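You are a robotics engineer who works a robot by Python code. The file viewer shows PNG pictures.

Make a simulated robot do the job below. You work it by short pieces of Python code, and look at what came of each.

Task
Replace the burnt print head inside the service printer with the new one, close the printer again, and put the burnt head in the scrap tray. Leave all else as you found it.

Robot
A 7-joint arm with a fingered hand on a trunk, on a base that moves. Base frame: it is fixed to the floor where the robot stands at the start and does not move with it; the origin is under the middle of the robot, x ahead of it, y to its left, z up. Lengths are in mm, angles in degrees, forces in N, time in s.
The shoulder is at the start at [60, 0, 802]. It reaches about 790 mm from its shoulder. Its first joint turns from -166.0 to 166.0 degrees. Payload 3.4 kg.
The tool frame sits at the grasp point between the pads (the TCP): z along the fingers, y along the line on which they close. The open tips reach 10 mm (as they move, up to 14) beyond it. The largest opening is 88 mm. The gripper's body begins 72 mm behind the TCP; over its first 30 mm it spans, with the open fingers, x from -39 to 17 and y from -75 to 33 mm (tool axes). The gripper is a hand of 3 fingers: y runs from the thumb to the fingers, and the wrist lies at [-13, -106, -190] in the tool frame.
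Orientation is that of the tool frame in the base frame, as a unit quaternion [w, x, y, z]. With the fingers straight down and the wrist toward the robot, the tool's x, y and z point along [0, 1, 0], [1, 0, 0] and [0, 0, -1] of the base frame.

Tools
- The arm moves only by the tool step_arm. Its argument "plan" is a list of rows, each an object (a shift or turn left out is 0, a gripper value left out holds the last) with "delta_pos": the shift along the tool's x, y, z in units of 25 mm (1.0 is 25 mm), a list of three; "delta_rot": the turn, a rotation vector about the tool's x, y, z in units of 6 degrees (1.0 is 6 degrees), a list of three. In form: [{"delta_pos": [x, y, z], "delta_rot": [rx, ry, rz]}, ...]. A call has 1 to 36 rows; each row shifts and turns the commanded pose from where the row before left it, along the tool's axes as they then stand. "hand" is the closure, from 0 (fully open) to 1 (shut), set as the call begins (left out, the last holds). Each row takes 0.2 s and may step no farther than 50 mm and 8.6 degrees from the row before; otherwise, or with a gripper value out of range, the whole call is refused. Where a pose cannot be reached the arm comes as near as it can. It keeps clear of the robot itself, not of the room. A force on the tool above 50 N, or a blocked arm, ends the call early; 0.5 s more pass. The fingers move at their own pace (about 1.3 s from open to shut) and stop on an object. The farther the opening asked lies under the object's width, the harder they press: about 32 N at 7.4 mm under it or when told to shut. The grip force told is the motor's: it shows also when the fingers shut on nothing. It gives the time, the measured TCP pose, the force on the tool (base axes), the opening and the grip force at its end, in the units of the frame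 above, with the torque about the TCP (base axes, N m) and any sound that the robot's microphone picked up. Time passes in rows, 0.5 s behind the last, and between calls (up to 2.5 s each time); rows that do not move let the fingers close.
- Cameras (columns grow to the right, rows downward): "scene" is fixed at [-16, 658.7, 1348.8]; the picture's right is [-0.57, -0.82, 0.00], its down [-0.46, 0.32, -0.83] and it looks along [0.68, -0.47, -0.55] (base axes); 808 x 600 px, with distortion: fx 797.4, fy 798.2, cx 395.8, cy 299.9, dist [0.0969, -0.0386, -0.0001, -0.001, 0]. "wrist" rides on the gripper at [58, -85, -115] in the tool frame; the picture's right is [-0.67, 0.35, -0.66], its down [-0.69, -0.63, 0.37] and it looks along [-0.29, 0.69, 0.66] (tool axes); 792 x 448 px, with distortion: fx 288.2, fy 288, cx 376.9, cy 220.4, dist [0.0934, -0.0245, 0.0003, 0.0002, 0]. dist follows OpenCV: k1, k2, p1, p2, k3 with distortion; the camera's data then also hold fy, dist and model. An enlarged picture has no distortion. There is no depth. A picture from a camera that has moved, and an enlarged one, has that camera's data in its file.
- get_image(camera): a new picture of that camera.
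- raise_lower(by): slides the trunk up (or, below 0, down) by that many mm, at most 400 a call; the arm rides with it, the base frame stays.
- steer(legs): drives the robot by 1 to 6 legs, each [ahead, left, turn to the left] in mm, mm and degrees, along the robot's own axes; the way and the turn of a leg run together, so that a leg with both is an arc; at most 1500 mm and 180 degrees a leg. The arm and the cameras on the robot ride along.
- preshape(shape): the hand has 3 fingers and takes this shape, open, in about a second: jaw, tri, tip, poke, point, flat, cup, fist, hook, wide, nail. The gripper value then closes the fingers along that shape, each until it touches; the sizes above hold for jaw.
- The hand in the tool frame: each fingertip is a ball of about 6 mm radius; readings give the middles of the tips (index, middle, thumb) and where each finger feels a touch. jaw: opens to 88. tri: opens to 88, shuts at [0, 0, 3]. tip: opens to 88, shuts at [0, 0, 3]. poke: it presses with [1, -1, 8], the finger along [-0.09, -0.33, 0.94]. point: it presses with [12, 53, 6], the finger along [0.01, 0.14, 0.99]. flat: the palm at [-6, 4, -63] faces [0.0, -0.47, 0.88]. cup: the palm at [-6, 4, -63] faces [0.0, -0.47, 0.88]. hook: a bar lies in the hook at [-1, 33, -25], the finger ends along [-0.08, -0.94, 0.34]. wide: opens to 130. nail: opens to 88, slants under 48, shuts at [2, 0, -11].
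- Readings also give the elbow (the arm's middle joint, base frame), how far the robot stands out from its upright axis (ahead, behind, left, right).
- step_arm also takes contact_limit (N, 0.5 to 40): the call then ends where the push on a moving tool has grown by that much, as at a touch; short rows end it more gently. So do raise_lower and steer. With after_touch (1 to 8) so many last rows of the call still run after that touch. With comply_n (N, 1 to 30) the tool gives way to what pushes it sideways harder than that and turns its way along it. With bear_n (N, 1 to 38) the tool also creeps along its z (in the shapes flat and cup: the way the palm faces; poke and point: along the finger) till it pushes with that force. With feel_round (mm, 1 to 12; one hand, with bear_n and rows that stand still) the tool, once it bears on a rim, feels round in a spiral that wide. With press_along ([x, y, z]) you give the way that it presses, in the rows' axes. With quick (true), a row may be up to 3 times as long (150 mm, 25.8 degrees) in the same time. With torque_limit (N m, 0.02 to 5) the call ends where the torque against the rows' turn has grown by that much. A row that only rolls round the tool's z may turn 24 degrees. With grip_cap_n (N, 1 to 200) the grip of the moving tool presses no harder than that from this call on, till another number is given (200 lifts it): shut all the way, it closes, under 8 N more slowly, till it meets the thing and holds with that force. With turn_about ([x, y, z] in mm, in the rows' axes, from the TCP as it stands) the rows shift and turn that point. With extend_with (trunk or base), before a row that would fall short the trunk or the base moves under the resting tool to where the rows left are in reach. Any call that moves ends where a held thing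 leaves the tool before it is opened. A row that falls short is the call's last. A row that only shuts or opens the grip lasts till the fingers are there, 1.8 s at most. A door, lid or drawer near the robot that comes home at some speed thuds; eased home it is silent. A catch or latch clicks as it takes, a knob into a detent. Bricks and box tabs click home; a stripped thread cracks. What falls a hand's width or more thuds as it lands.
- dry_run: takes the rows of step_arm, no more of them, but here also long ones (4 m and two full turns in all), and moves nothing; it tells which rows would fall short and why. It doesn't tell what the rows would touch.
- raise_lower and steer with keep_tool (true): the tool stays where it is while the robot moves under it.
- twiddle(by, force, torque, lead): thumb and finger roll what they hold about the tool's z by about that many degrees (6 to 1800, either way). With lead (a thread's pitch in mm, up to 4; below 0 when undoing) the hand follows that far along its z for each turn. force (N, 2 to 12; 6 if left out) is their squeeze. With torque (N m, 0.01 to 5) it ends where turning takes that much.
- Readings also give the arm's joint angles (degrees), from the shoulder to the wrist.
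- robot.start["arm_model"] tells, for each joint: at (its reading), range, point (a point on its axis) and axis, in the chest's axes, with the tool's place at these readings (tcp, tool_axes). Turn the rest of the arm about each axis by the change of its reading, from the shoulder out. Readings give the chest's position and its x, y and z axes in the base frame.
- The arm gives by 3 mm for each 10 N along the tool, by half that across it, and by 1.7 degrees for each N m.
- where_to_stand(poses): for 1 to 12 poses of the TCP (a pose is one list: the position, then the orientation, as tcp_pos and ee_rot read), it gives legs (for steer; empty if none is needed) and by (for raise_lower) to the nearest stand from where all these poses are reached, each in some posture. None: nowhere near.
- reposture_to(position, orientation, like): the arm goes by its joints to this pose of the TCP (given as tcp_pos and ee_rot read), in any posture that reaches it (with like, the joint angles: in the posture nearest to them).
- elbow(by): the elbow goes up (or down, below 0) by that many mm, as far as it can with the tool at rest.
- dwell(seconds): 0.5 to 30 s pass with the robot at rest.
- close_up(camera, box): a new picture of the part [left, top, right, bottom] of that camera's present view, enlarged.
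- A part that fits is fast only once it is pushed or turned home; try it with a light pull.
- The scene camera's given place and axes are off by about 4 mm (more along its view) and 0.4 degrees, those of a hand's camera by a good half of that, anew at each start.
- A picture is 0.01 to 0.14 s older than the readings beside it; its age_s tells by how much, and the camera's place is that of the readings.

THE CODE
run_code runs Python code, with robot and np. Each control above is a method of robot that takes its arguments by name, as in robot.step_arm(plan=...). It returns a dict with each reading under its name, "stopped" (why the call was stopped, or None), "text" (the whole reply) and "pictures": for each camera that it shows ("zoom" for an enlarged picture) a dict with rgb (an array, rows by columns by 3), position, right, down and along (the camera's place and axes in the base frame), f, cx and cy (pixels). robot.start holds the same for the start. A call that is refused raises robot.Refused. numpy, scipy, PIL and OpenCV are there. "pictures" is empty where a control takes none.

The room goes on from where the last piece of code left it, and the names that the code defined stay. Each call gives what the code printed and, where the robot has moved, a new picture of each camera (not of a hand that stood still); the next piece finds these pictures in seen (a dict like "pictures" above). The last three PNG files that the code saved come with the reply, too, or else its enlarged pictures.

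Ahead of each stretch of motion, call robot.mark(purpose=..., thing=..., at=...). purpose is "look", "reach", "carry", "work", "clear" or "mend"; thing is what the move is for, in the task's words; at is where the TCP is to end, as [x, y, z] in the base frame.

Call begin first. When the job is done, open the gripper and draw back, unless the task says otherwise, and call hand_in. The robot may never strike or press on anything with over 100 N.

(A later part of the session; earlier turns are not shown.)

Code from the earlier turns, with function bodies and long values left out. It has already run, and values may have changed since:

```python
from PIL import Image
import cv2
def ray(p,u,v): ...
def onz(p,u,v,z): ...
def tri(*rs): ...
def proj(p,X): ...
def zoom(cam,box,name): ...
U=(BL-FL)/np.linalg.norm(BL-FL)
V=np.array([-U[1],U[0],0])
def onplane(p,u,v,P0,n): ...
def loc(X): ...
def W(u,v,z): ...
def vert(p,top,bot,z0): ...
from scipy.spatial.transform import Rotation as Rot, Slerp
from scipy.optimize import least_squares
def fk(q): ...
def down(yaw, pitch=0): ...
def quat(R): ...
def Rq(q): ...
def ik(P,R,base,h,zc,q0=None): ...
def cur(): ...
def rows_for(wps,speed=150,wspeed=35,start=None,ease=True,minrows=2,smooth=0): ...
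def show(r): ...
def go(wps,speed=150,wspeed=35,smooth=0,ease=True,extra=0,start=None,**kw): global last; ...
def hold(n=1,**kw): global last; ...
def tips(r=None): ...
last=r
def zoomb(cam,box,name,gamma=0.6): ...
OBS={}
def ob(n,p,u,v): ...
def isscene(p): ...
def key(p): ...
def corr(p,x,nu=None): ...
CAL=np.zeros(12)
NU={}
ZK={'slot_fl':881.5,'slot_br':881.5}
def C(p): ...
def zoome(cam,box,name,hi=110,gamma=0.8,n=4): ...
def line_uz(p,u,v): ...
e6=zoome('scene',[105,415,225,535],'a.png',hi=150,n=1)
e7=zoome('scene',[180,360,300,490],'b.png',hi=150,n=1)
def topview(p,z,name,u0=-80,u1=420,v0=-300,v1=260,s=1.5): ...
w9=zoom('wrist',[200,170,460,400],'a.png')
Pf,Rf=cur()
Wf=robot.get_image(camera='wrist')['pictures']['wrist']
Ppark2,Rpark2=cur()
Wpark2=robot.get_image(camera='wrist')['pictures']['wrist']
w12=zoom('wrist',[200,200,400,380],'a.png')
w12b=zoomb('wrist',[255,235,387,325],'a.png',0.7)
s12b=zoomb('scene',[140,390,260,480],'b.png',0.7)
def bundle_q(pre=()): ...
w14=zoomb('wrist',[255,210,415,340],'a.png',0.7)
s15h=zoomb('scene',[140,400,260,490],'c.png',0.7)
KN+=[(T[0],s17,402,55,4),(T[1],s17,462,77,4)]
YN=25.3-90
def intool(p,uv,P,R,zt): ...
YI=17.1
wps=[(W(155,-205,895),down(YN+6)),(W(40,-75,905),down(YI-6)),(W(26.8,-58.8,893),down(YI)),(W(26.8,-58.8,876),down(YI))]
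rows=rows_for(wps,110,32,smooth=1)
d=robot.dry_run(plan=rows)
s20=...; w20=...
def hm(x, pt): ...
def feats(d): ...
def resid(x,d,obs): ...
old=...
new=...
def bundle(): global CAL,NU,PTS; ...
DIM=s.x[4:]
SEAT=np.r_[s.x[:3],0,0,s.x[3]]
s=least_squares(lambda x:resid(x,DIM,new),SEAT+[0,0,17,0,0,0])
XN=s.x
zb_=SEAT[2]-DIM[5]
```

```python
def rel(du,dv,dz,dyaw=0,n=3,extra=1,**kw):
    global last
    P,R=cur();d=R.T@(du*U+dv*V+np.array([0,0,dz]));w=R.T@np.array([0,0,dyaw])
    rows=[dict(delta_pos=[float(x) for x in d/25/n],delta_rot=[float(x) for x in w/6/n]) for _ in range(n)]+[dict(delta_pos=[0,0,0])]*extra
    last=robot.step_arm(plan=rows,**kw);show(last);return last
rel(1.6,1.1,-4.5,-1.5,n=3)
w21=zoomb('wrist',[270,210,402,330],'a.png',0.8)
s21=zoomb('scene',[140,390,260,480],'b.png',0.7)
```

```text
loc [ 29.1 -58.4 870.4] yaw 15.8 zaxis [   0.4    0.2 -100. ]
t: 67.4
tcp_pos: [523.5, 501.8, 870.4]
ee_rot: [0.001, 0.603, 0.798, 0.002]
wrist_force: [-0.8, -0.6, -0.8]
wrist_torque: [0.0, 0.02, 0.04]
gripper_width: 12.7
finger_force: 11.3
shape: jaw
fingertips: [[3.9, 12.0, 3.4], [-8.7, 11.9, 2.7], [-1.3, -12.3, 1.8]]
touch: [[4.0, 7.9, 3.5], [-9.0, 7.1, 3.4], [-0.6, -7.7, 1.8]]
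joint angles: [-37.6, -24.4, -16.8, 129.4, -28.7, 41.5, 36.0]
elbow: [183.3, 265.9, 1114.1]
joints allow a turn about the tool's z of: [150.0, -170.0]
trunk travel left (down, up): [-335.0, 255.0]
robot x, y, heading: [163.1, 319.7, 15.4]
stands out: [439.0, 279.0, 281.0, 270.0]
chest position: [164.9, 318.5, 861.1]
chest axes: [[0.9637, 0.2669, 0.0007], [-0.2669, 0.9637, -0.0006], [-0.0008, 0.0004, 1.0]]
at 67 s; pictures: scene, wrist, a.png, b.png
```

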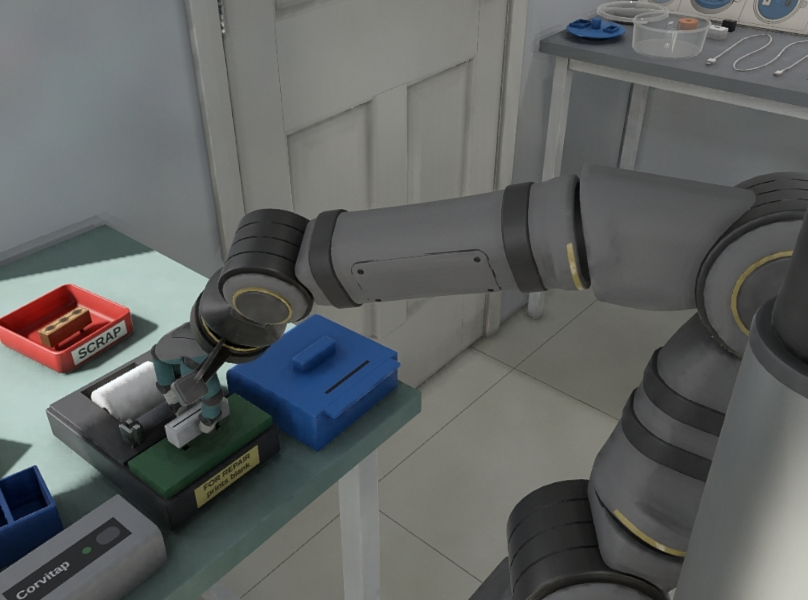

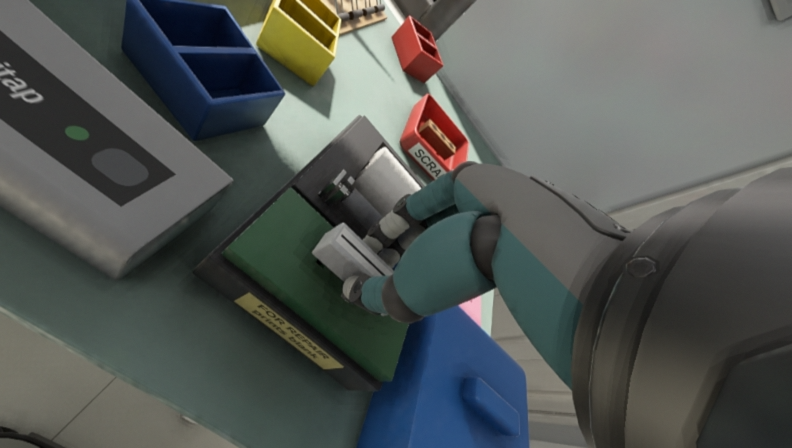

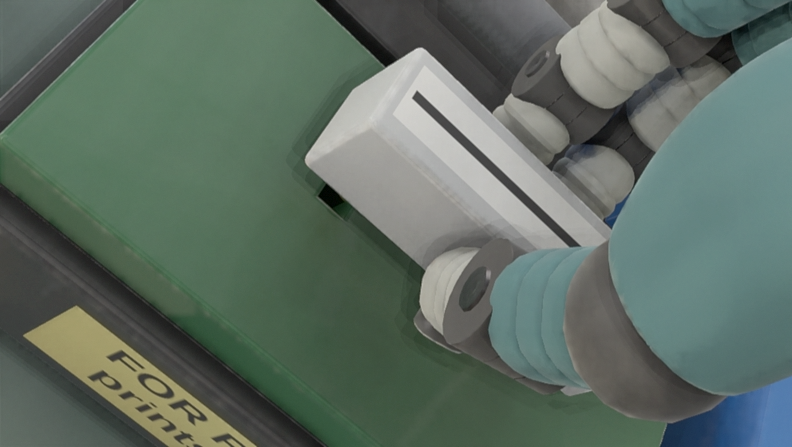

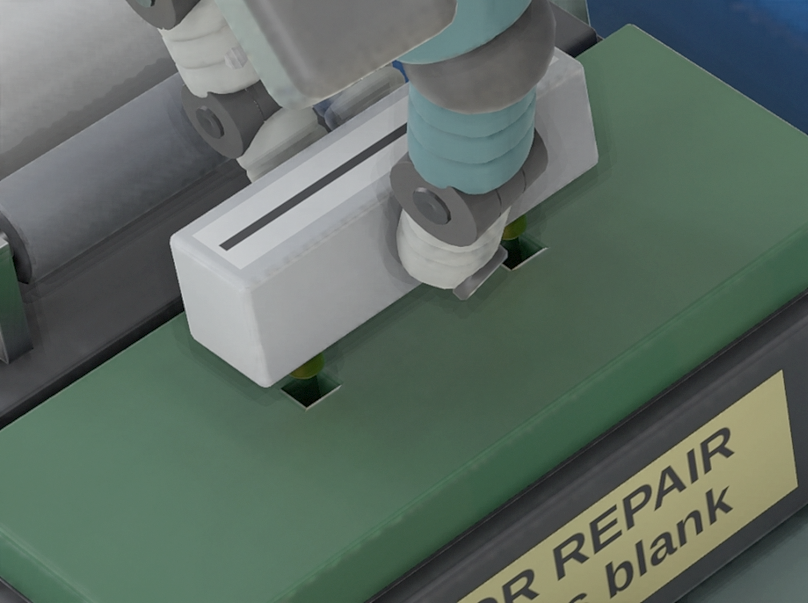

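```python
ob('hL_fl',w21,316,196);ob('hL_fr',w21,341,217);ob('ylab_tl',w21,76,305);ob('ylab_bl',w21,23,336)
bundle_q(('hL',))
new2=[('lineL',s21,222,247),('dfl',s21,240,269),('drl',s21,192,235),('on',s21,404,129),('bfl',s21,268,388),('bfr',s21,598,162),('brl',s21,190,336),
     ('lineL',w21,416,94),('dfl',w21,393,113),('drl',w21,424,65),('on',w21,576,246),('bfl',w21,304,161)]
s=least_squares(lambda x:resid(x,DIM,new2),SEAT+[0,0,12,0,0,0]);print(np.round(s.x,2).tolist(),s.fun);XN=s.x
for sg,hn in((1,'hL'),(-1,'hR')):
    pt=hm(XN,(0,17.1*sg,-27.3));print('pin',loc(pt),proj(C(s21),pt))
print('holes',[loc(np.mean([onz(C(s15h),*uv,zb_) for uv in uvs],axis=0)) for uvs in ([(280,322),(315,299),(341,318),(306,343)],[(485,186),(518,164),(546,181),(511,204)])])
im=(255*(s21['rgb']/255.)**0.5).astype(np.uint8)
Image.fromarray(np.hstack([im[330:430,260:360],im[195:295,465:565]])).resize((1000,500),Image.BICUBIC).save('a.png')
```

```text
cal [-1.11, 0.21, 7.1, 0.07, -0.21, 0.08, -0.23, 0.85, -4.44, -0.08, -0.03, 0.11] rms 0.41509046594767907 4
hL_rl [ 32.7 -40.1 845.8] [0.3, 0.2]
hL_rr [ 32.  -45.4 847.1] [0.4, 0.3]
hL_fr [ 25.7 -44.7 847.8] [1.1, 1.3, 1.3, 1.0]
hL_fl [ 26.6 -39.7 846.3] [0.4, 0.7, 0.5, 0.8]
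[30.18, -59.83, 876.27, -0.01, 0.24, 0.42] [ 2.5  0.4  1.5  0.5  0.3  0.4 -1.2  0.2 -0.1  0.   1.6  2.  -0.8 -0.8
 -1.6 -0.5 -1.4  0.5 -2.7  2.2  1.2 -0.3]
pin [ 29.9 -42.7 849. ] [306.4 371. ]
pin [ 30.2 -76.9 849. ] [509.5 233.3]
holes [array([ 29.1, -42.4, 846.9]), array([ 29. , -76.5, 846.9])]
at 67 s; pictures: a.png
```

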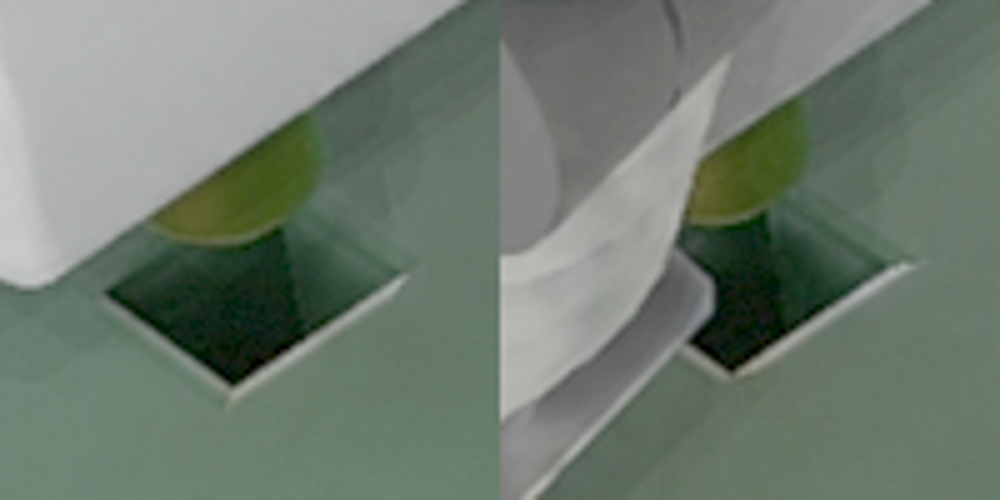

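```python
robot.mark(purpose='work',thing='new print head',at=list(W(28.4,-58.2,858.5)))
P,R=cur()
def row(du,dv,dz): return dict(delta_pos=[float(x) for x in R.T@(du*U+dv*V+np.array([0,0,dz]))/25])
last=robot.step_arm(plan=[row(-0.7,0.2,-1)]+[row(0,0,-1.5)]*9,contact_limit=4);show(last)
w22=zoomb('wrist',[270,210,402,330],'a.png',0.8)
s22=zoomb('scene',[140,390,260,480],'b.png',0.7)
```

```text
loc [ 27.9 -58.1 866.6] yaw 15.8 zaxis [   0.2    0.3 -100. ]
t: 69.1
tcp_pos: [522.3, 501.8, 866.6]
ee_rot: [0.0, 0.603, 0.798, 0.002]
wrist_force: [1.2, -0.7, -0.3]
wrist_torque: [0.01, -0.03, 0.0]
gripper_width: 12.4
finger_force: 11.3
shape: jaw
fingertips: [[3.9, 12.0, 3.4], [-10.9, 11.8, 3.4], [-1.3, -12.3, 1.8]]
touch: [[4.2, 7.1, 2.9], [-9.6, 7.8, 3.5], [-0.9, -7.9, 2.1]]
joint angles: [-37.3, -24.3, -16.5, 130.1, -28.9, 40.7, 36.4]
elbow: [182.3, 268.3, 1111.1]
joints allow a turn about the tool's z of: [160.0, -180.0]
trunk travel left (down, up): [-335.0, 255.0]
robot x, y, heading: [163.1, 319.7, 15.4]
stands out: [438.0, 279.0, 281.0, 270.0]
chest position: [165.0, 318.5, 861.0]
chest axes: [[0.9637, 0.2669, 0.0006], [-0.2669, 0.9637, -0.0005], [-0.0007, 0.0004, 1.0]]
stopped in row 6: the force on the tool changed by as much as was asked; the commanded pose now lies on the row's line, as far along as the tool got
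at 69 s; pictures: scene, wrist, a.png, b.png
```

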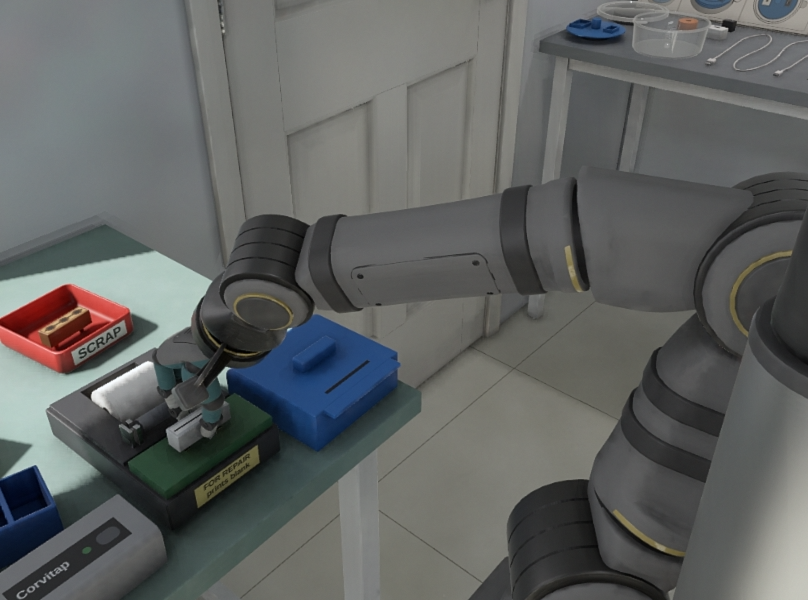

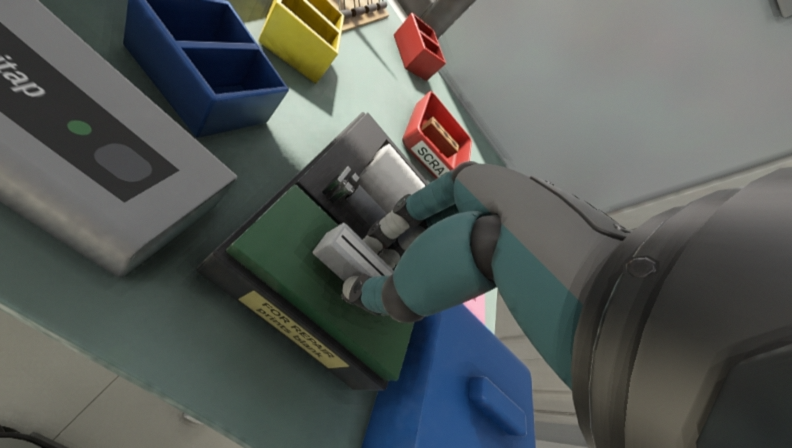

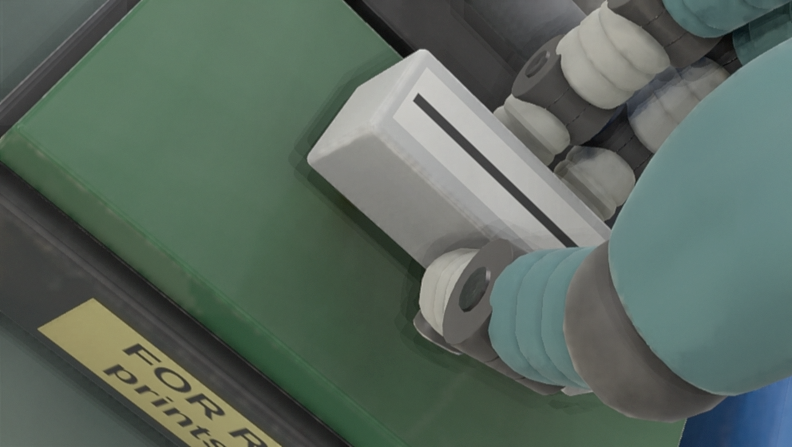

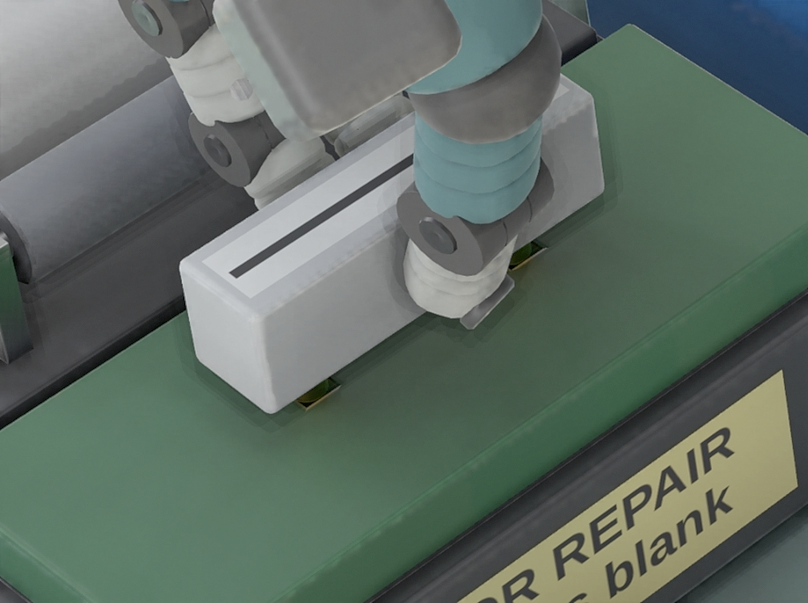

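```python
P,R=cur()
last=robot.step_arm(plan=[row(0,0,-1.3)]*9,contact_limit=12);show(last)
w23=zoomb('wrist',[270,210,402,330],'a.png',0.8)
s23=zoomb('scene',[140,390,260,480],'b.png',0.7)
```

```text
loc [ 28.3 -58.8 858.4] yaw 15.8 zaxis [   0.5    0.4 -100. ]
t: 71.4
tcp_pos: [522.9, 501.2, 858.4]
ee_rot: [0.001, 0.603, 0.798, 0.003]
wrist_force: [2.2, -0.5, 6.4]
wrist_torque: [-0.01, -0.03, 0.0]
gripper_width: 12.5
finger_force: 10.7
shape: jaw
fingertips: [[3.9, 12.0, 3.4], [-10.9, 11.8, 3.4], [-1.3, -12.3, 1.8]]
touch: [[4.3, 7.8, 3.1], [-10.0, 8.5, 3.3], [-1.5, -8.5, 1.8]]
joint angles: [-36.9, -23.7, -16.3, 131.3, -29.4, 39.0, 37.1]
elbow: [183.5, 267.1, 1110.5]
joints allow a turn about the tool's z of: [160.0, -200.0]
trunk travel left (down, up): [-335.0, 255.0]
robot x, y, heading: [163.1, 319.7, 15.4]
stands out: [438.0, 279.0, 280.0, 270.0]
chest position: [164.8, 318.2, 861.2]
chest axes: [[0.9637, 0.2669, 0.0009], [-0.2669, 0.9637, -0.0003], [-0.0009, 0.0001, 1.0]]
heard: snap
at 71 s; pictures: scene, wrist, a.png, b.png
```

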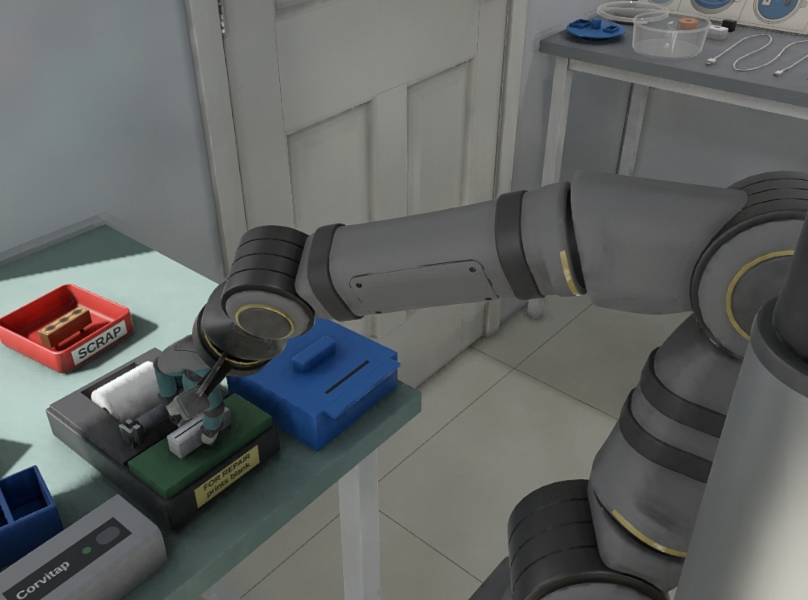

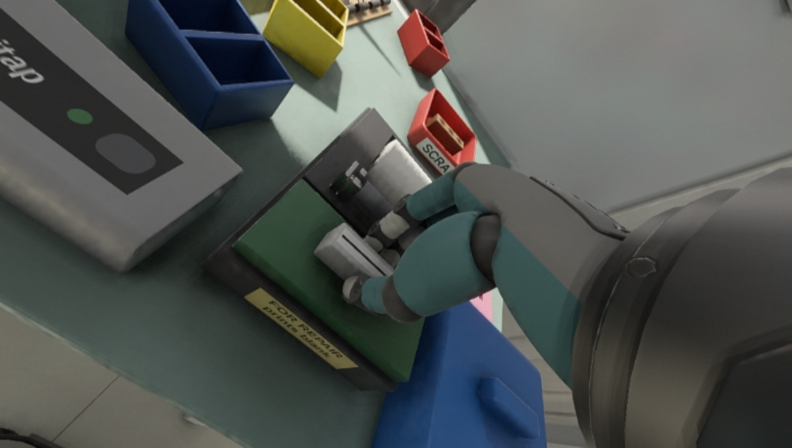

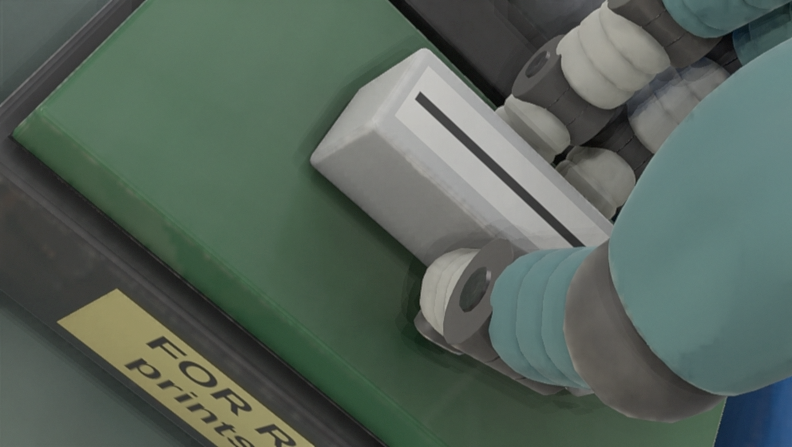

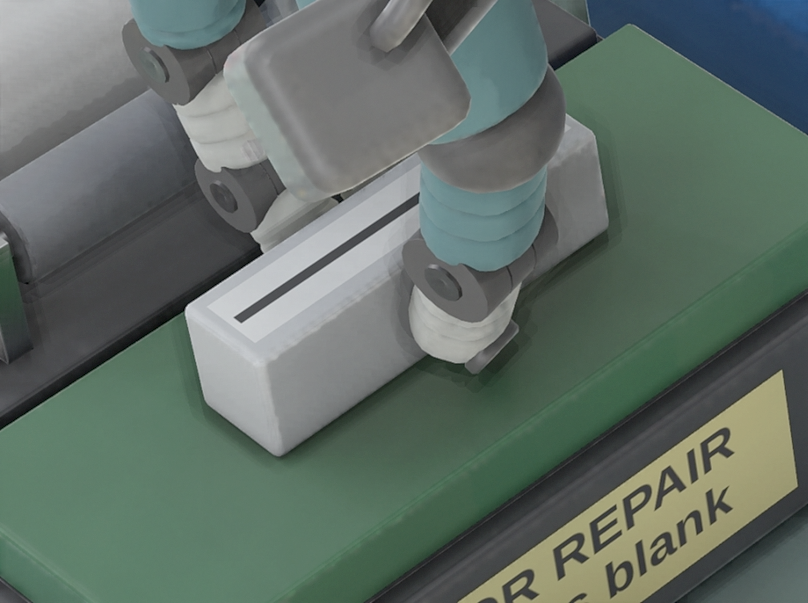

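```python
robot.mark(purpose='clear',thing='new print head',at=list(W(28,-58,900)))
P,R=cur()
last=robot.step_arm(plan=[row(0,0,2.0),row(0,0,0),row(0,0,0)],hand=0.62);show(last)
go([(W(28,-58,895),down(15.5))],speed=90)
w24=zoomb('wrist',[255,235,387,325],'a.png',0.7)
s24=zoomb('scene',[140,390,260,480],'b.png',0.7)
```

```text
loc [ 29.1 -57.8 857.1] yaw 15.8 zaxis [   0.2    0.3 -100. ]
t: 72.6
tcp_pos: [523.3, 502.4, 857.1]
ee_rot: [0.0, 0.603, 0.798, 0.002]
wrist_force: [-0.2, -0.4, -0.9]
mean force: [0.61, -0.32, 1.08]
wrist_torque: [0.03, 0.0, 0.03]
gripper_width: 34.0
finger_force: 0.0
shape: jaw
fingertips: [[4.3, 22.0, 2.3], [-10.6, 22.1, 2.6], [0.6, -26.5, 2.1]]
joint angles: [-36.8, -23.6, -16.3, 131.4, -29.3, 39.0, 37.2]
elbow: [184.6, 271.5, 1115.6]
joints allow a turn about the tool's z of: [160.0, -200.0]
trunk travel left (down, up): [-335.0, 255.0]
robot x, y, heading: [163.1, 319.7, 15.4]
stands out: [445.0, 279.0, 281.0, 270.0]
chest position: [164.9, 318.5, 861.1]
chest axes: [[0.9637, 0.2669, 0.0007], [-0.2669, 0.9637, -0.0006], [-0.0008, 0.0004, 1.0]]
loc [ 26.3 -57.2 895. ] yaw 15.4 zaxis [   0.4    0.2 -100. ]
t: 74.1
tcp_pos: [520.5, 502.2, 895.0]
ee_rot: [0.001, 0.606, 0.795, 0.002]
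wrist_force: [-0.1, -0.3, 0.0]
wrist_torque: [0.01, 0.02, -0.03]
gripper_width: 34.0
finger_force: 0.0
shape: jaw
fingertips: [[5.2, 22.8, 3.5], [-9.1, 22.9, 2.6], [-0.4, -23.5, 2.6]]
joint angles: [-37.4, -25.4, -15.5, 125.8, -27.2, 46.2, 34.8]
elbow: [179.4, 263.0, 1111.5]
joints allow a turn about the tool's z of: [130.0, -160.0]
trunk travel left (down, up): [-335.0, 255.0]
robot x, y, heading: [163.1, 319.7, 15.4]
stands out: [444.0, 279.0, 281.0, 270.0]
chest position: [164.9, 318.5, 861.1]
chest axes: [[0.9637, 0.2669, 0.0007], [-0.2669, 0.9637, -0.0006], [-0.0008, 0.0003, 1.0]]
at 74 s; pictures: scene, wrist, a.png, b.png
```

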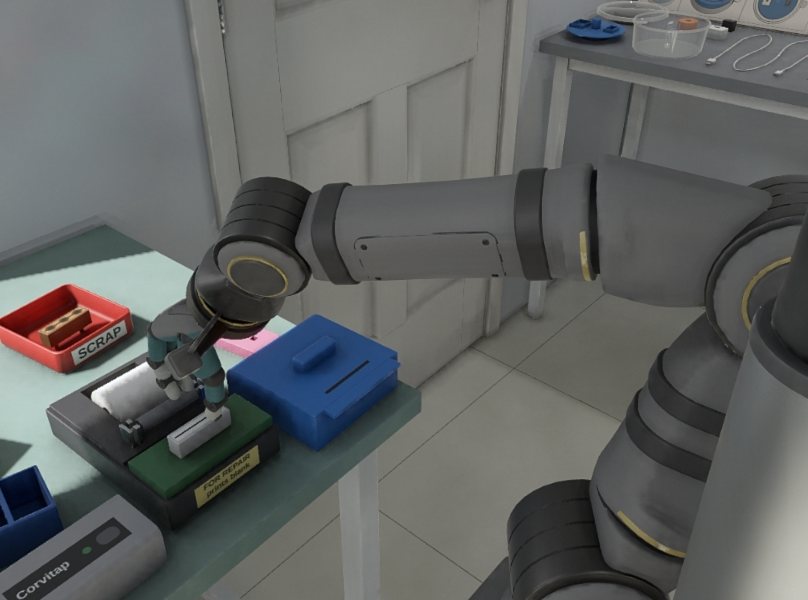

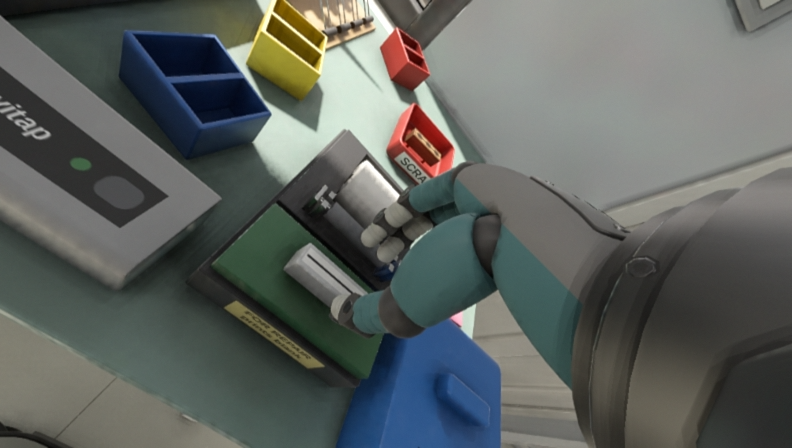

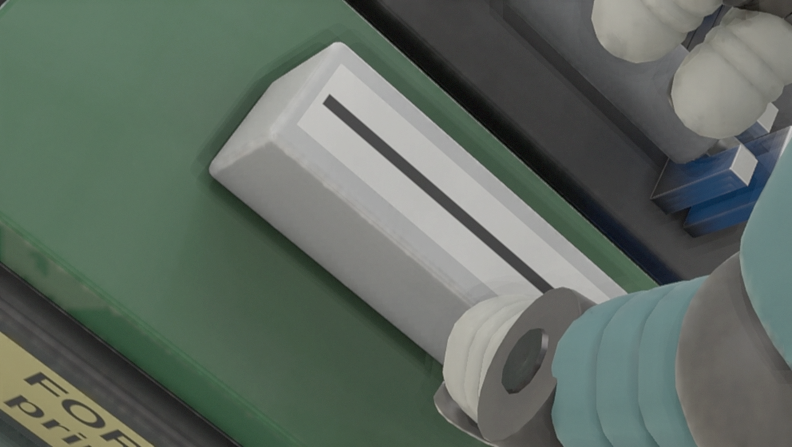

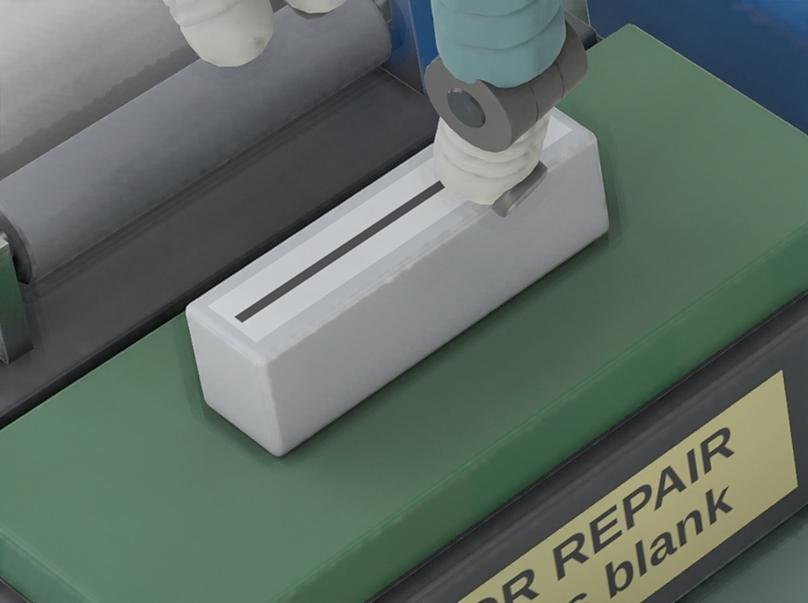

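```python
new3=[('lineL',s24,238,320),('dfl',s24,255,342),('drl',s24,207,306),('on',s24,440,186),('bfl',s24,279,457),('bfr',s24,608,231),('brl',s24,205,401),
     ('lineL',w24,326,98),('dfl',w24,297,123),('drl',w24,343,63),('on',w24,546,289),('bfl',w24,209,167)]
s=least_squares(lambda x:resid(x,DIM,new3),SEAT);print(np.round(s.x,2).tolist(),np.round(SEAT,2).tolist(),s.fun)
g=lambda p:cv2.cvtColor(p['rgb'],cv2.COLOR_RGB2GRAY)
e=cv2.Canny(cv2.GaussianBlur(s12b['rgb'],(3,3),0),20,45)>0
im=(255*(s24['rgb']/255.)**0.7).astype(np.uint8);im[e]=(255,0,0)
Image.fromarray(im[80:490,150:660]).resize((1020,820),Image.BICUBIC).save('a.png')
```

```text
[27.92, -59.3, 865.5, -0.05, -3.12, 0.08] [29.52, -59.7, 864.71, 0.0, 0.0, -0.48] [ 6.5 -0.6  6.6  1.5  5.3 -0.5 -3.8  2.4  0.1  1.9  1.3  1.8 -1.6 -0.1
 -5.4 -2.1 -5.4 -2.3 -7.4  4.2 -0.3 -2.6]
at 74 s; pictures: a.png
```

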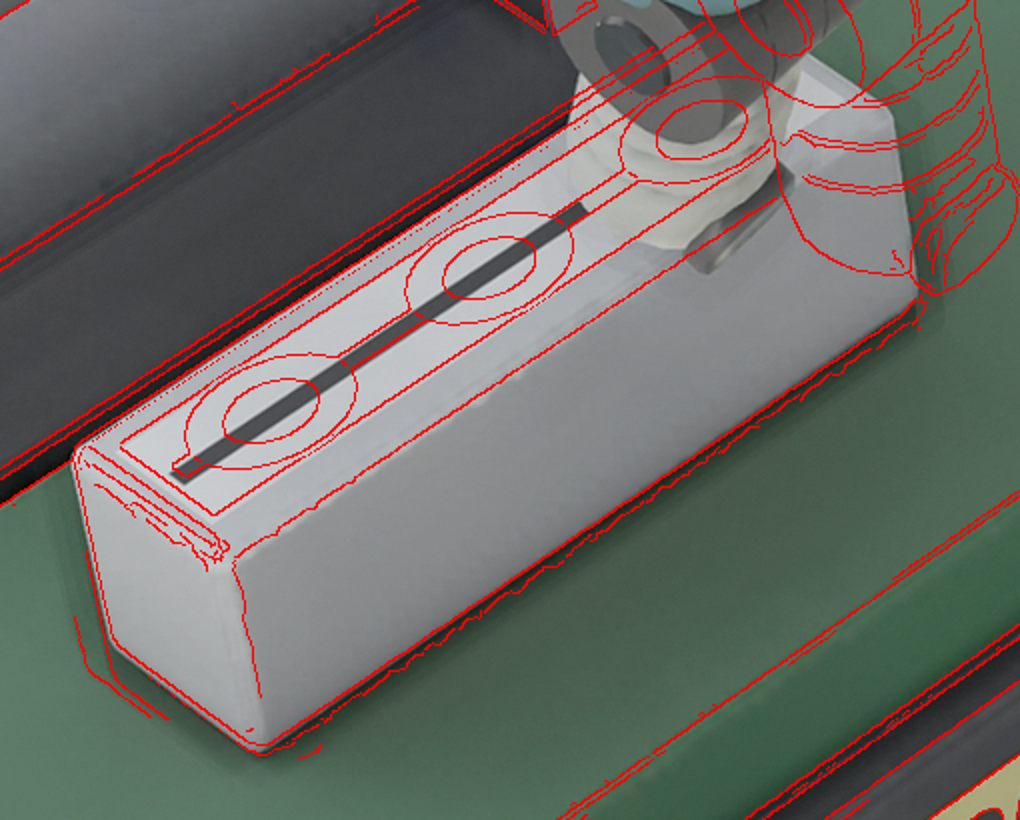

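```python
robot.mark(purpose='reach',thing='front cover of the printer',at=list(Ppark2))
wps=[(W(12,65,892),down(15.5)),(Ppark2+[0,0,45],down(15.5)),(Ppark2+[0,0,0.5],down(15.5))]
d=robot.dry_run(plan=rows_for(wps,110,32,smooth=1));print(d['text'])
if 'every row' in d['text']:
    go(wps,speed=110,smooth=1,hand=0.17,extra=1)
    W25=robot.get_image(camera='wrist')['pictures']['wrist']
    Image.fromarray((0.5*W25['rgb']+0.5*Wpark2['rgb']).astype(np.uint8)[120:420,180:480]).resize((750,750),Image.BICUBIC).save('a.png')
```

```text
every row is in reach
fingertips at the last pose, as now bent (base frame): [[489.0, 642.0, 823.0], [492.0, 628.0, 823.0], [445.0, 625.0, 824.0]]
loc [  9.1  81.8 825.9] yaw 15.3 zaxis [  -0.1   -0.4 -100. ]
t: 76.8
tcp_pos: [466.6, 631.5, 825.9]
ee_rot: [0.001, 0.607, 0.795, -0.002]
wrist_force: [0.2, 0.7, 0.7]
wrist_torque: [0.0, 0.0, -0.01]
gripper_width: 73.3
finger_force: 0.1
shape: jaw
fingertips: [[5.1, 42.0, 3.1], [-8.8, 42.5, 3.3], [-0.5, -43.0, 2.8]]
joint angles: [-38.7, -7.0, 5.9, 123.4, -38.0, 42.5, 68.6]
elbow: [222.3, 339.1, 1124.2]
joints allow a turn about the tool's z of: [140.0, -30.0]
trunk travel left (down, up): [-335.0, 255.0]
robot x, y, heading: [163.1, 319.7, 15.4]
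stands out: [436.0, 279.0, 299.0, 270.0]
chest position: [164.9, 318.7, 861.1]
chest axes: [[0.9637, 0.2669, 0.0006], [-0.2669, 0.9637, -0.0008], [-0.0008, 0.0006, 1.0]]
at 77 s; pictures: scene, wrist, a.png
```

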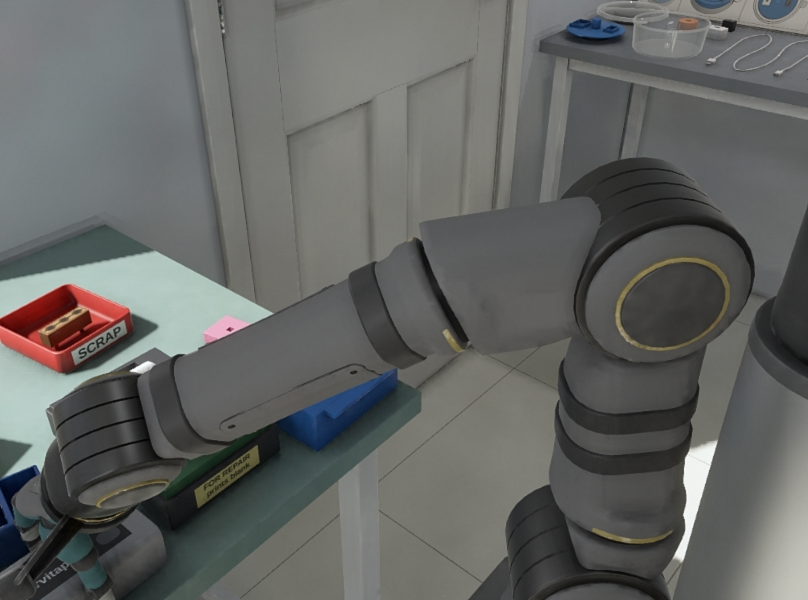

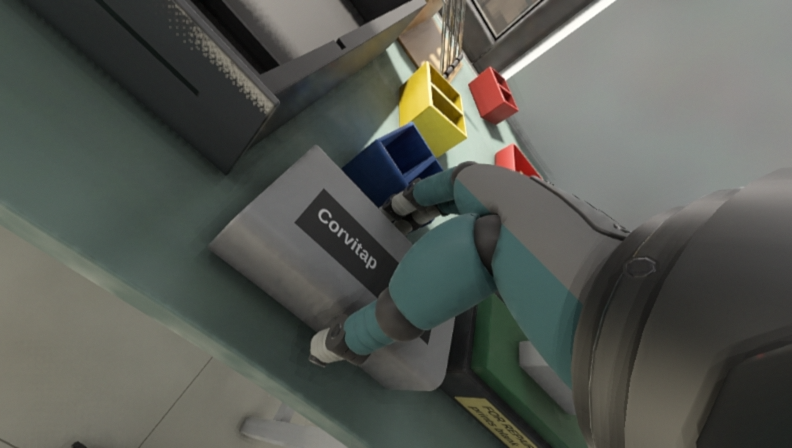

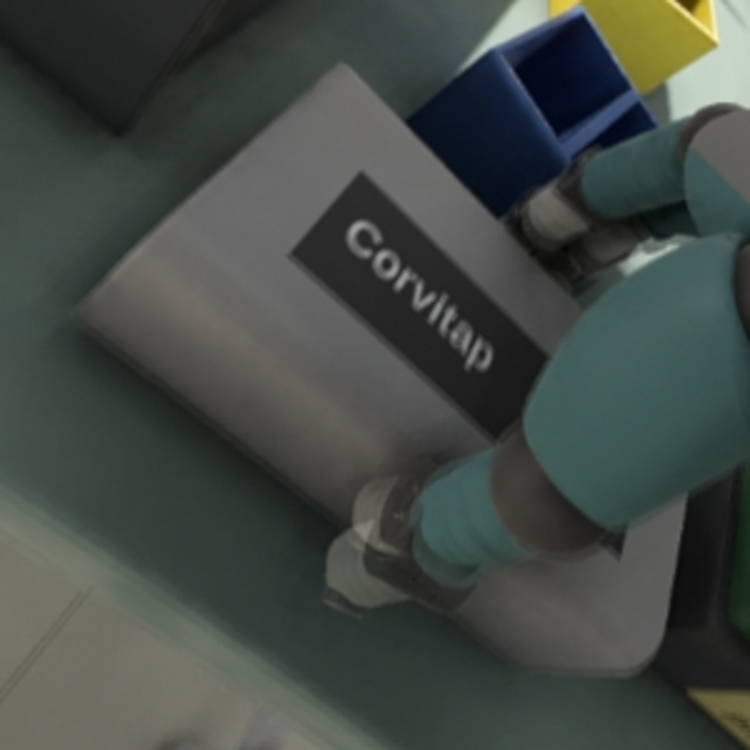

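```python
hold(6,hand=1.0,grip_cap_n=20)
if last['finger_force']<12: last=robot.dwell(seconds=0.6);show(last)
if last['finger_force']>12:
    robot.mark(purpose='carry',thing='front cover of the printer',at=list(Pf))
    P=cur()[0]
    go([(P+[0,0,78],down(15.5)),(W(14,55,915),down(15.5)),(W(27,-52,915),down(15.5)),(Pf+[0,0,40],down(15.5)),(Pf+[0,0,19],down(15.5))],speed=105,smooth=1,extra=1)
    W26=robot.get_image(camera='wrist')['pictures']['wrist']
    w26=zoomb('wrist',[170,140,460,410],'a.png',0.7)
    s26=zoomb('scene',[105,370,295,530],'b.png',0.7)
    Image.fromarray((0.5*W26['rgb']+0.5*Wf['rgb']).astype(np.uint8)[120:420,180:480]).resize((750,750),Image.BICUBIC).save('c.png')
```

```text
loc [  9.3  81.8 825.9] yaw 15.3 zaxis [  -0.1   -0.4 -100. ]
t: 79.2
tcp_pos: [466.8, 631.5, 825.9]
ee_rot: [0.001, 0.607, 0.795, -0.002]
wrist_force: [0.2, 0.0, -0.2]
mean force: [-0.23, 0.03, -0.11]
wrist_torque: [0.02, 0.0, -0.01]
gripper_width: 51.0
finger_force: 19.9
shape: jaw
fingertips: [[5.1, 31.2, 3.0], [-10.1, 32.3, 2.4], [0.1, -34.2, 2.8]]
touch: [[5.4, 27.5, 3.5], [-10.5, 27.3, 3.5], [-0.1, -31.7, 1.6]]
joint angles: [-38.7, -7.0, 5.9, 123.4, -37.9, 42.5, 68.6]
elbow: [222.3, 339.1, 1124.2]
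joints allow a turn about the tool's z of: [140.0, -30.0]
trunk travel left (down, up): [-335.0, 255.0]
robot x, y, heading: [163.1, 319.7, 15.4]
stands out: [433.0, 279.0, 299.0, 270.0]
chest position: [164.9, 318.7, 861.1]
chest axes: [[0.9637, 0.2669, 0.0006], [-0.2669, 0.9637, -0.0008], [-0.0008, 0.0007, 1.0]]
loc [ 29.1 -62.3 881.7] yaw 15.7 zaxis [   0.1   -0.8 -100. ]
t: 82.5
tcp_pos: [524.6, 498.1, 881.7]
ee_rot: [0.003, 0.604, 0.797, -0.003]
wrist_force: [0.0, 0.3, -1.3]
wrist_torque: [0.0, 0.0, -0.04]
gripper_width: 50.8
finger_force: 20.1
shape: jaw
fingertips: [[5.1, 31.2, 3.0], [-10.1, 32.3, 2.4], [-1.0, -34.6, 1.2]]
touch: [[4.4, 28.3, 3.1], [-10.1, 28.0, 2.9], [-0.4, -31.1, 2.1]]
joint angles: [-35.8, -24.6, -15.5, 127.3, -26.7, 43.8, 33.3]
elbow: [181.3, 268.4, 1114.6]
joints allow a turn about the tool's z of: [140.0, -160.0]
trunk travel left (down, up): [-335.0, 255.0]
robot x, y, heading: [163.1, 319.7, 15.4]
stands out: [452.0, 279.0, 281.0, 270.0]
chest position: [164.9, 318.5, 860.8]
chest axes: [[0.9637, 0.2669, 0.0007], [-0.2669, 0.9637, -0.0006], [-0.0008, 0.0004, 1.0]]
at 83 s; pictures: scene, wrist, a.png, b.png, c.png
```

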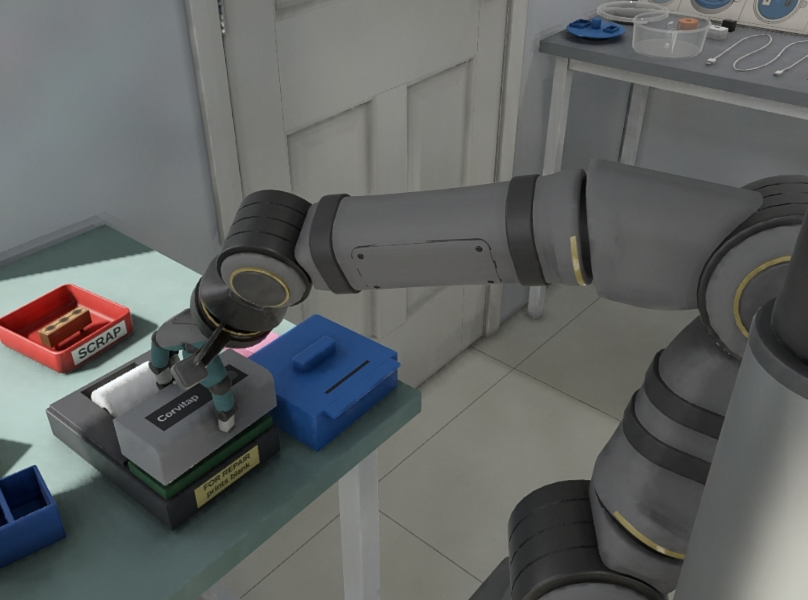

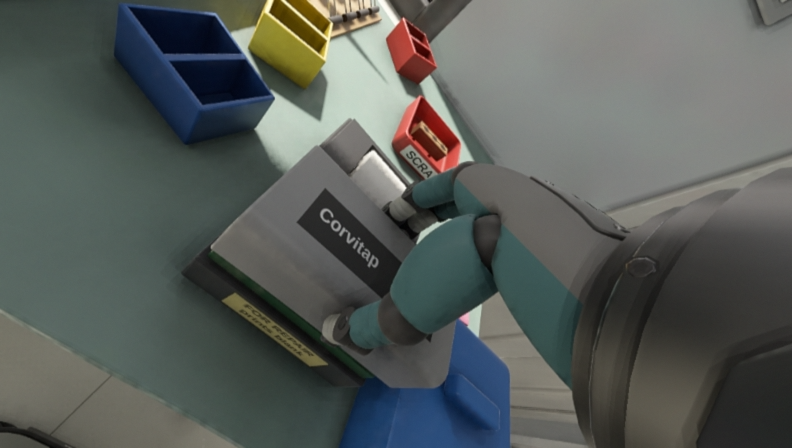

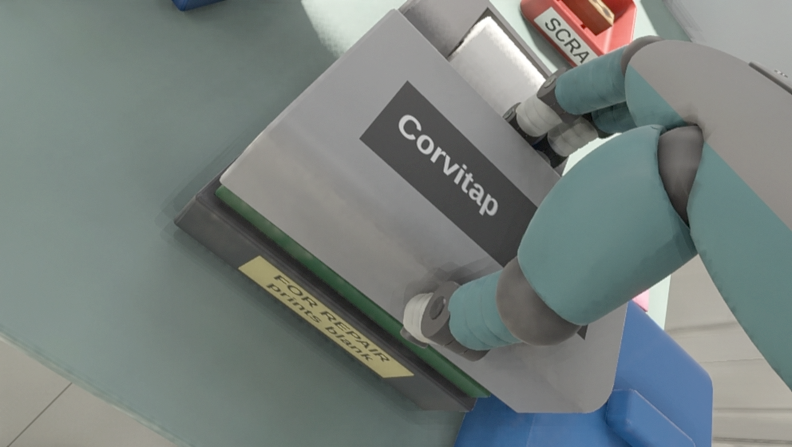

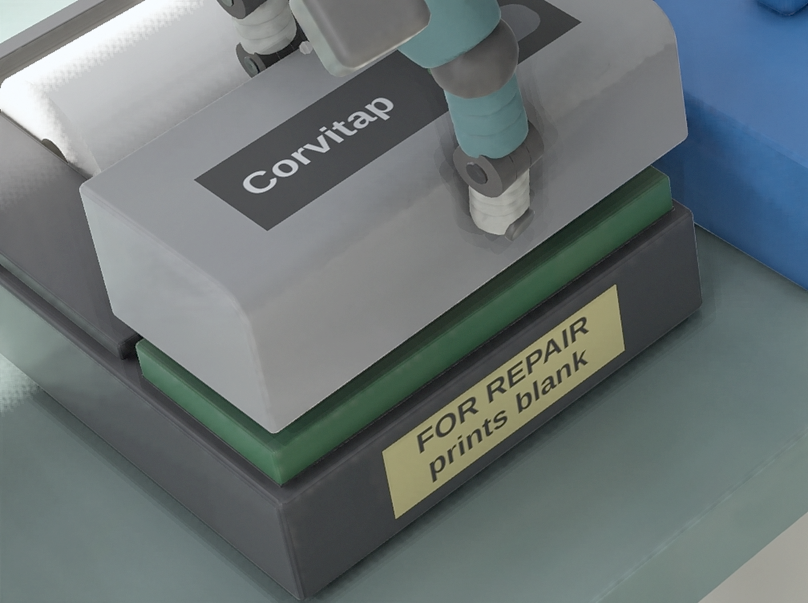

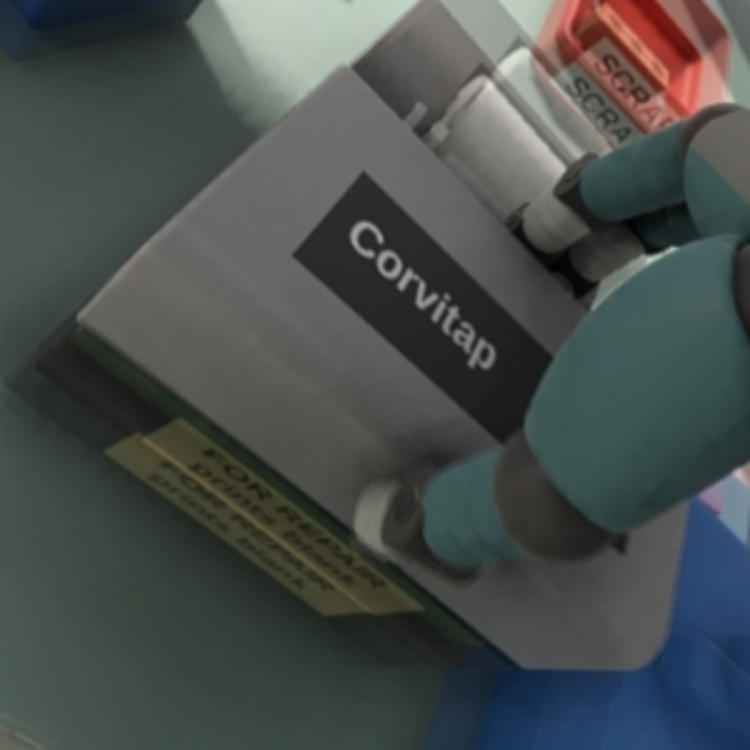

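```python
ob('ylab_tl',w26,260,256);ob('ylab_bl',w26,238,268);ob('ylab_tr',w26,414,375);ob('ylab_br',w26,384,378)
ob('ylab_tr',s26,617,284);ob('ylab_br',s26,624,350);ob('ylab_tr',w12,435,407);ob('ylab_br',w12,394,411)
ob('ylab_tl',w9,242,230);ob('ylab_bl',w9,211,247);ob('ylab_tr',w9,432,379);ob('ylab_br',w9,391,383)
ob('lab_bl',w9,383,36);ob('lab_fl',w9,326,103);ob('lab_fr',w9,586,338)
ob('lab_bl',e6,310,105);ob('lab_fl',e6,405,177);ob('sh_fl',e6,412,443);ob('sh_fl',w9,164,151)
bundle_q(('lab','ylab','sh'))
zb2=PTS['sh_fl'][2]
SH={k:PTS[k] for k in('lab_bl','lab_fl','lab_fr','sh_fl')};SH['sh_rl']=onz(C(e6),202,277,zb2);SH['sh_fr']=onz(C(e7),577,302,zb2)
def fitbody(M,obs,c0,x0):
    B=np.array([U,V,[0,0,1]]).T
    def T(x,P): return c0+B@x[:3]+Rot.from_rotvec(B@np.radians(x[3:])).as_matrix()@(P-c0)
    s=least_squares(lambda x:np.concatenate([proj(C(p),T(x,M[n]))-[u,v] for n,p,u,v in obs]),x0)
    print('du,dv,dz, rotU,rotV,rotZ',np.round(s.x,2).tolist(),s.fun);return s.x
obs=[('lab_bl',s26,194,177),('lab_fl',s26,268,231),('lab_fr',s26,581,23),('sh_fl',s26,274,433),('sh_rl',s26,112,316),('sh_fr',s26,688,138),('lab_bl',w26,407,81),('lab_fl',w26,359,138),('lab_fr',w26,585,339),('sh_fl',w26,219,182)]
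x=fitbody(SH,obs,W(28,-60,zb2),[0,0,19,0,0,0])
```

```text
cal [-1.45, 0.33, 7.85, 0.08, -0.21, 0.08, -0.57, 0.8, -4.43, -0.07, 0.01, 0.1] rms 0.4263234597353956 2
lab_bl [ 38.4 -14.7 876.4] [0.4, 0.3, 0.3, 0.4]
lab_fl [ 12.7 -14.7 876. ] [0.6, 0.4, 0.8, 0.7]
lab_br [  38.3 -104.4  876. ] [1.2, 2.9, 0.2]
lab_fr [  12.4 -104.6  876.3] [0.1, 0.4, 0.7]
ylab_tl [ -2.1 -24.4 830.7] [1.0, 0.3, 1.1, 0.2, 0.2, 0.4, 1.4]
ylab_bl [ -2.4 -24.3 809.4] [0.7, 1.2, 0.3, 0.5, 0.4, 0.7, 1.1]
ylab_tr [ -1.9 -94.9 830.3] [0.5, 0.8, 0.2, 0.7]
ylab_br [ -2.5 -94.2 809.4] [0.9, 0.5, 0.3, 0.4]
sh_fl [ -1.3   2.1 837.2] [0.3, 0.5]
du,dv,dz, rotU,rotV,rotZ [-0.44, -1.25, 20.39, -0.44, 0.39, 0.92] [-0.7  1.9 -1.2 -0.6 -0.7 -1.7  1.2  0.2  0.7 -2.2  0.   1.6  0.5 -0.4
  0.4  0.9 -0.9 -0.2 -0.8  0.5]
at 83 s; pictures: none, as the robot has not moved
```

```python
robot.mark(purpose='work',thing='front cover of the printer',at=list(Pf))
P,R=cur()
def row(du,dv,dz,dyaw=0): return dict(delta_pos=[float(x) for x in R.T@(du*U+dv*V+np.array([0,0,dz]))/25],delta_rot=[float(x) for x in R.T@np.array([0,0,dyaw])/6])
last=robot.step_arm(plan=[row(0.2,0.6,-2,-0.45)]*2+[row(0,0,-2)]*10,contact_limit=7);show(last)
w27=zoomb('wrist',[170,140,460,410],'a.png',0.7)
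s27=zoomb('scene',[105,370,295,530],'b.png',0.7)
```

```text
loc [ 30.5 -60.  860.6] yaw 14.8 zaxis [   0.2   -0.4 -100. ]
t: 85.2
tcp_pos: [525.3, 500.6, 860.6]
ee_rot: [0.002, 0.61, 0.792, -0.001]
wrist_force: [0.7, -0.6, 5.8]
wrist_torque: [-0.04, 0.08, 0.03]
gripper_width: 51.3
finger_force: 19.7
shape: jaw
fingertips: [[5.1, 31.2, 3.0], [-10.1, 31.0, 2.5], [-1.5, -35.4, 3.4]]
touch: [[3.9, 28.1, 2.7], [-10.2, 27.9, 2.3], [-1.2, -30.6, 3.2]]
joint angles: [-34.3, -23.2, -14.3, 130.4, -28.4, 39.8, 36.7]
elbow: [183.3, 271.5, 1116.7]
joints allow a turn about the tool's z of: [160.0, -190.0]
trunk travel left (down, up): [-335.0, 255.0]
robot x, y, heading: [163.1, 319.7, 15.4]
stands out: [452.0, 279.0, 280.0, 270.0]
chest position: [164.7, 318.3, 861.0]
chest axes: [[0.9637, 0.2669, 0.001], [-0.2669, 0.9637, -0.0004], [-0.0011, 0.0001, 1.0]]
heard: snap
at 85 s; pictures: scene, wrist, a.png, b.png
```

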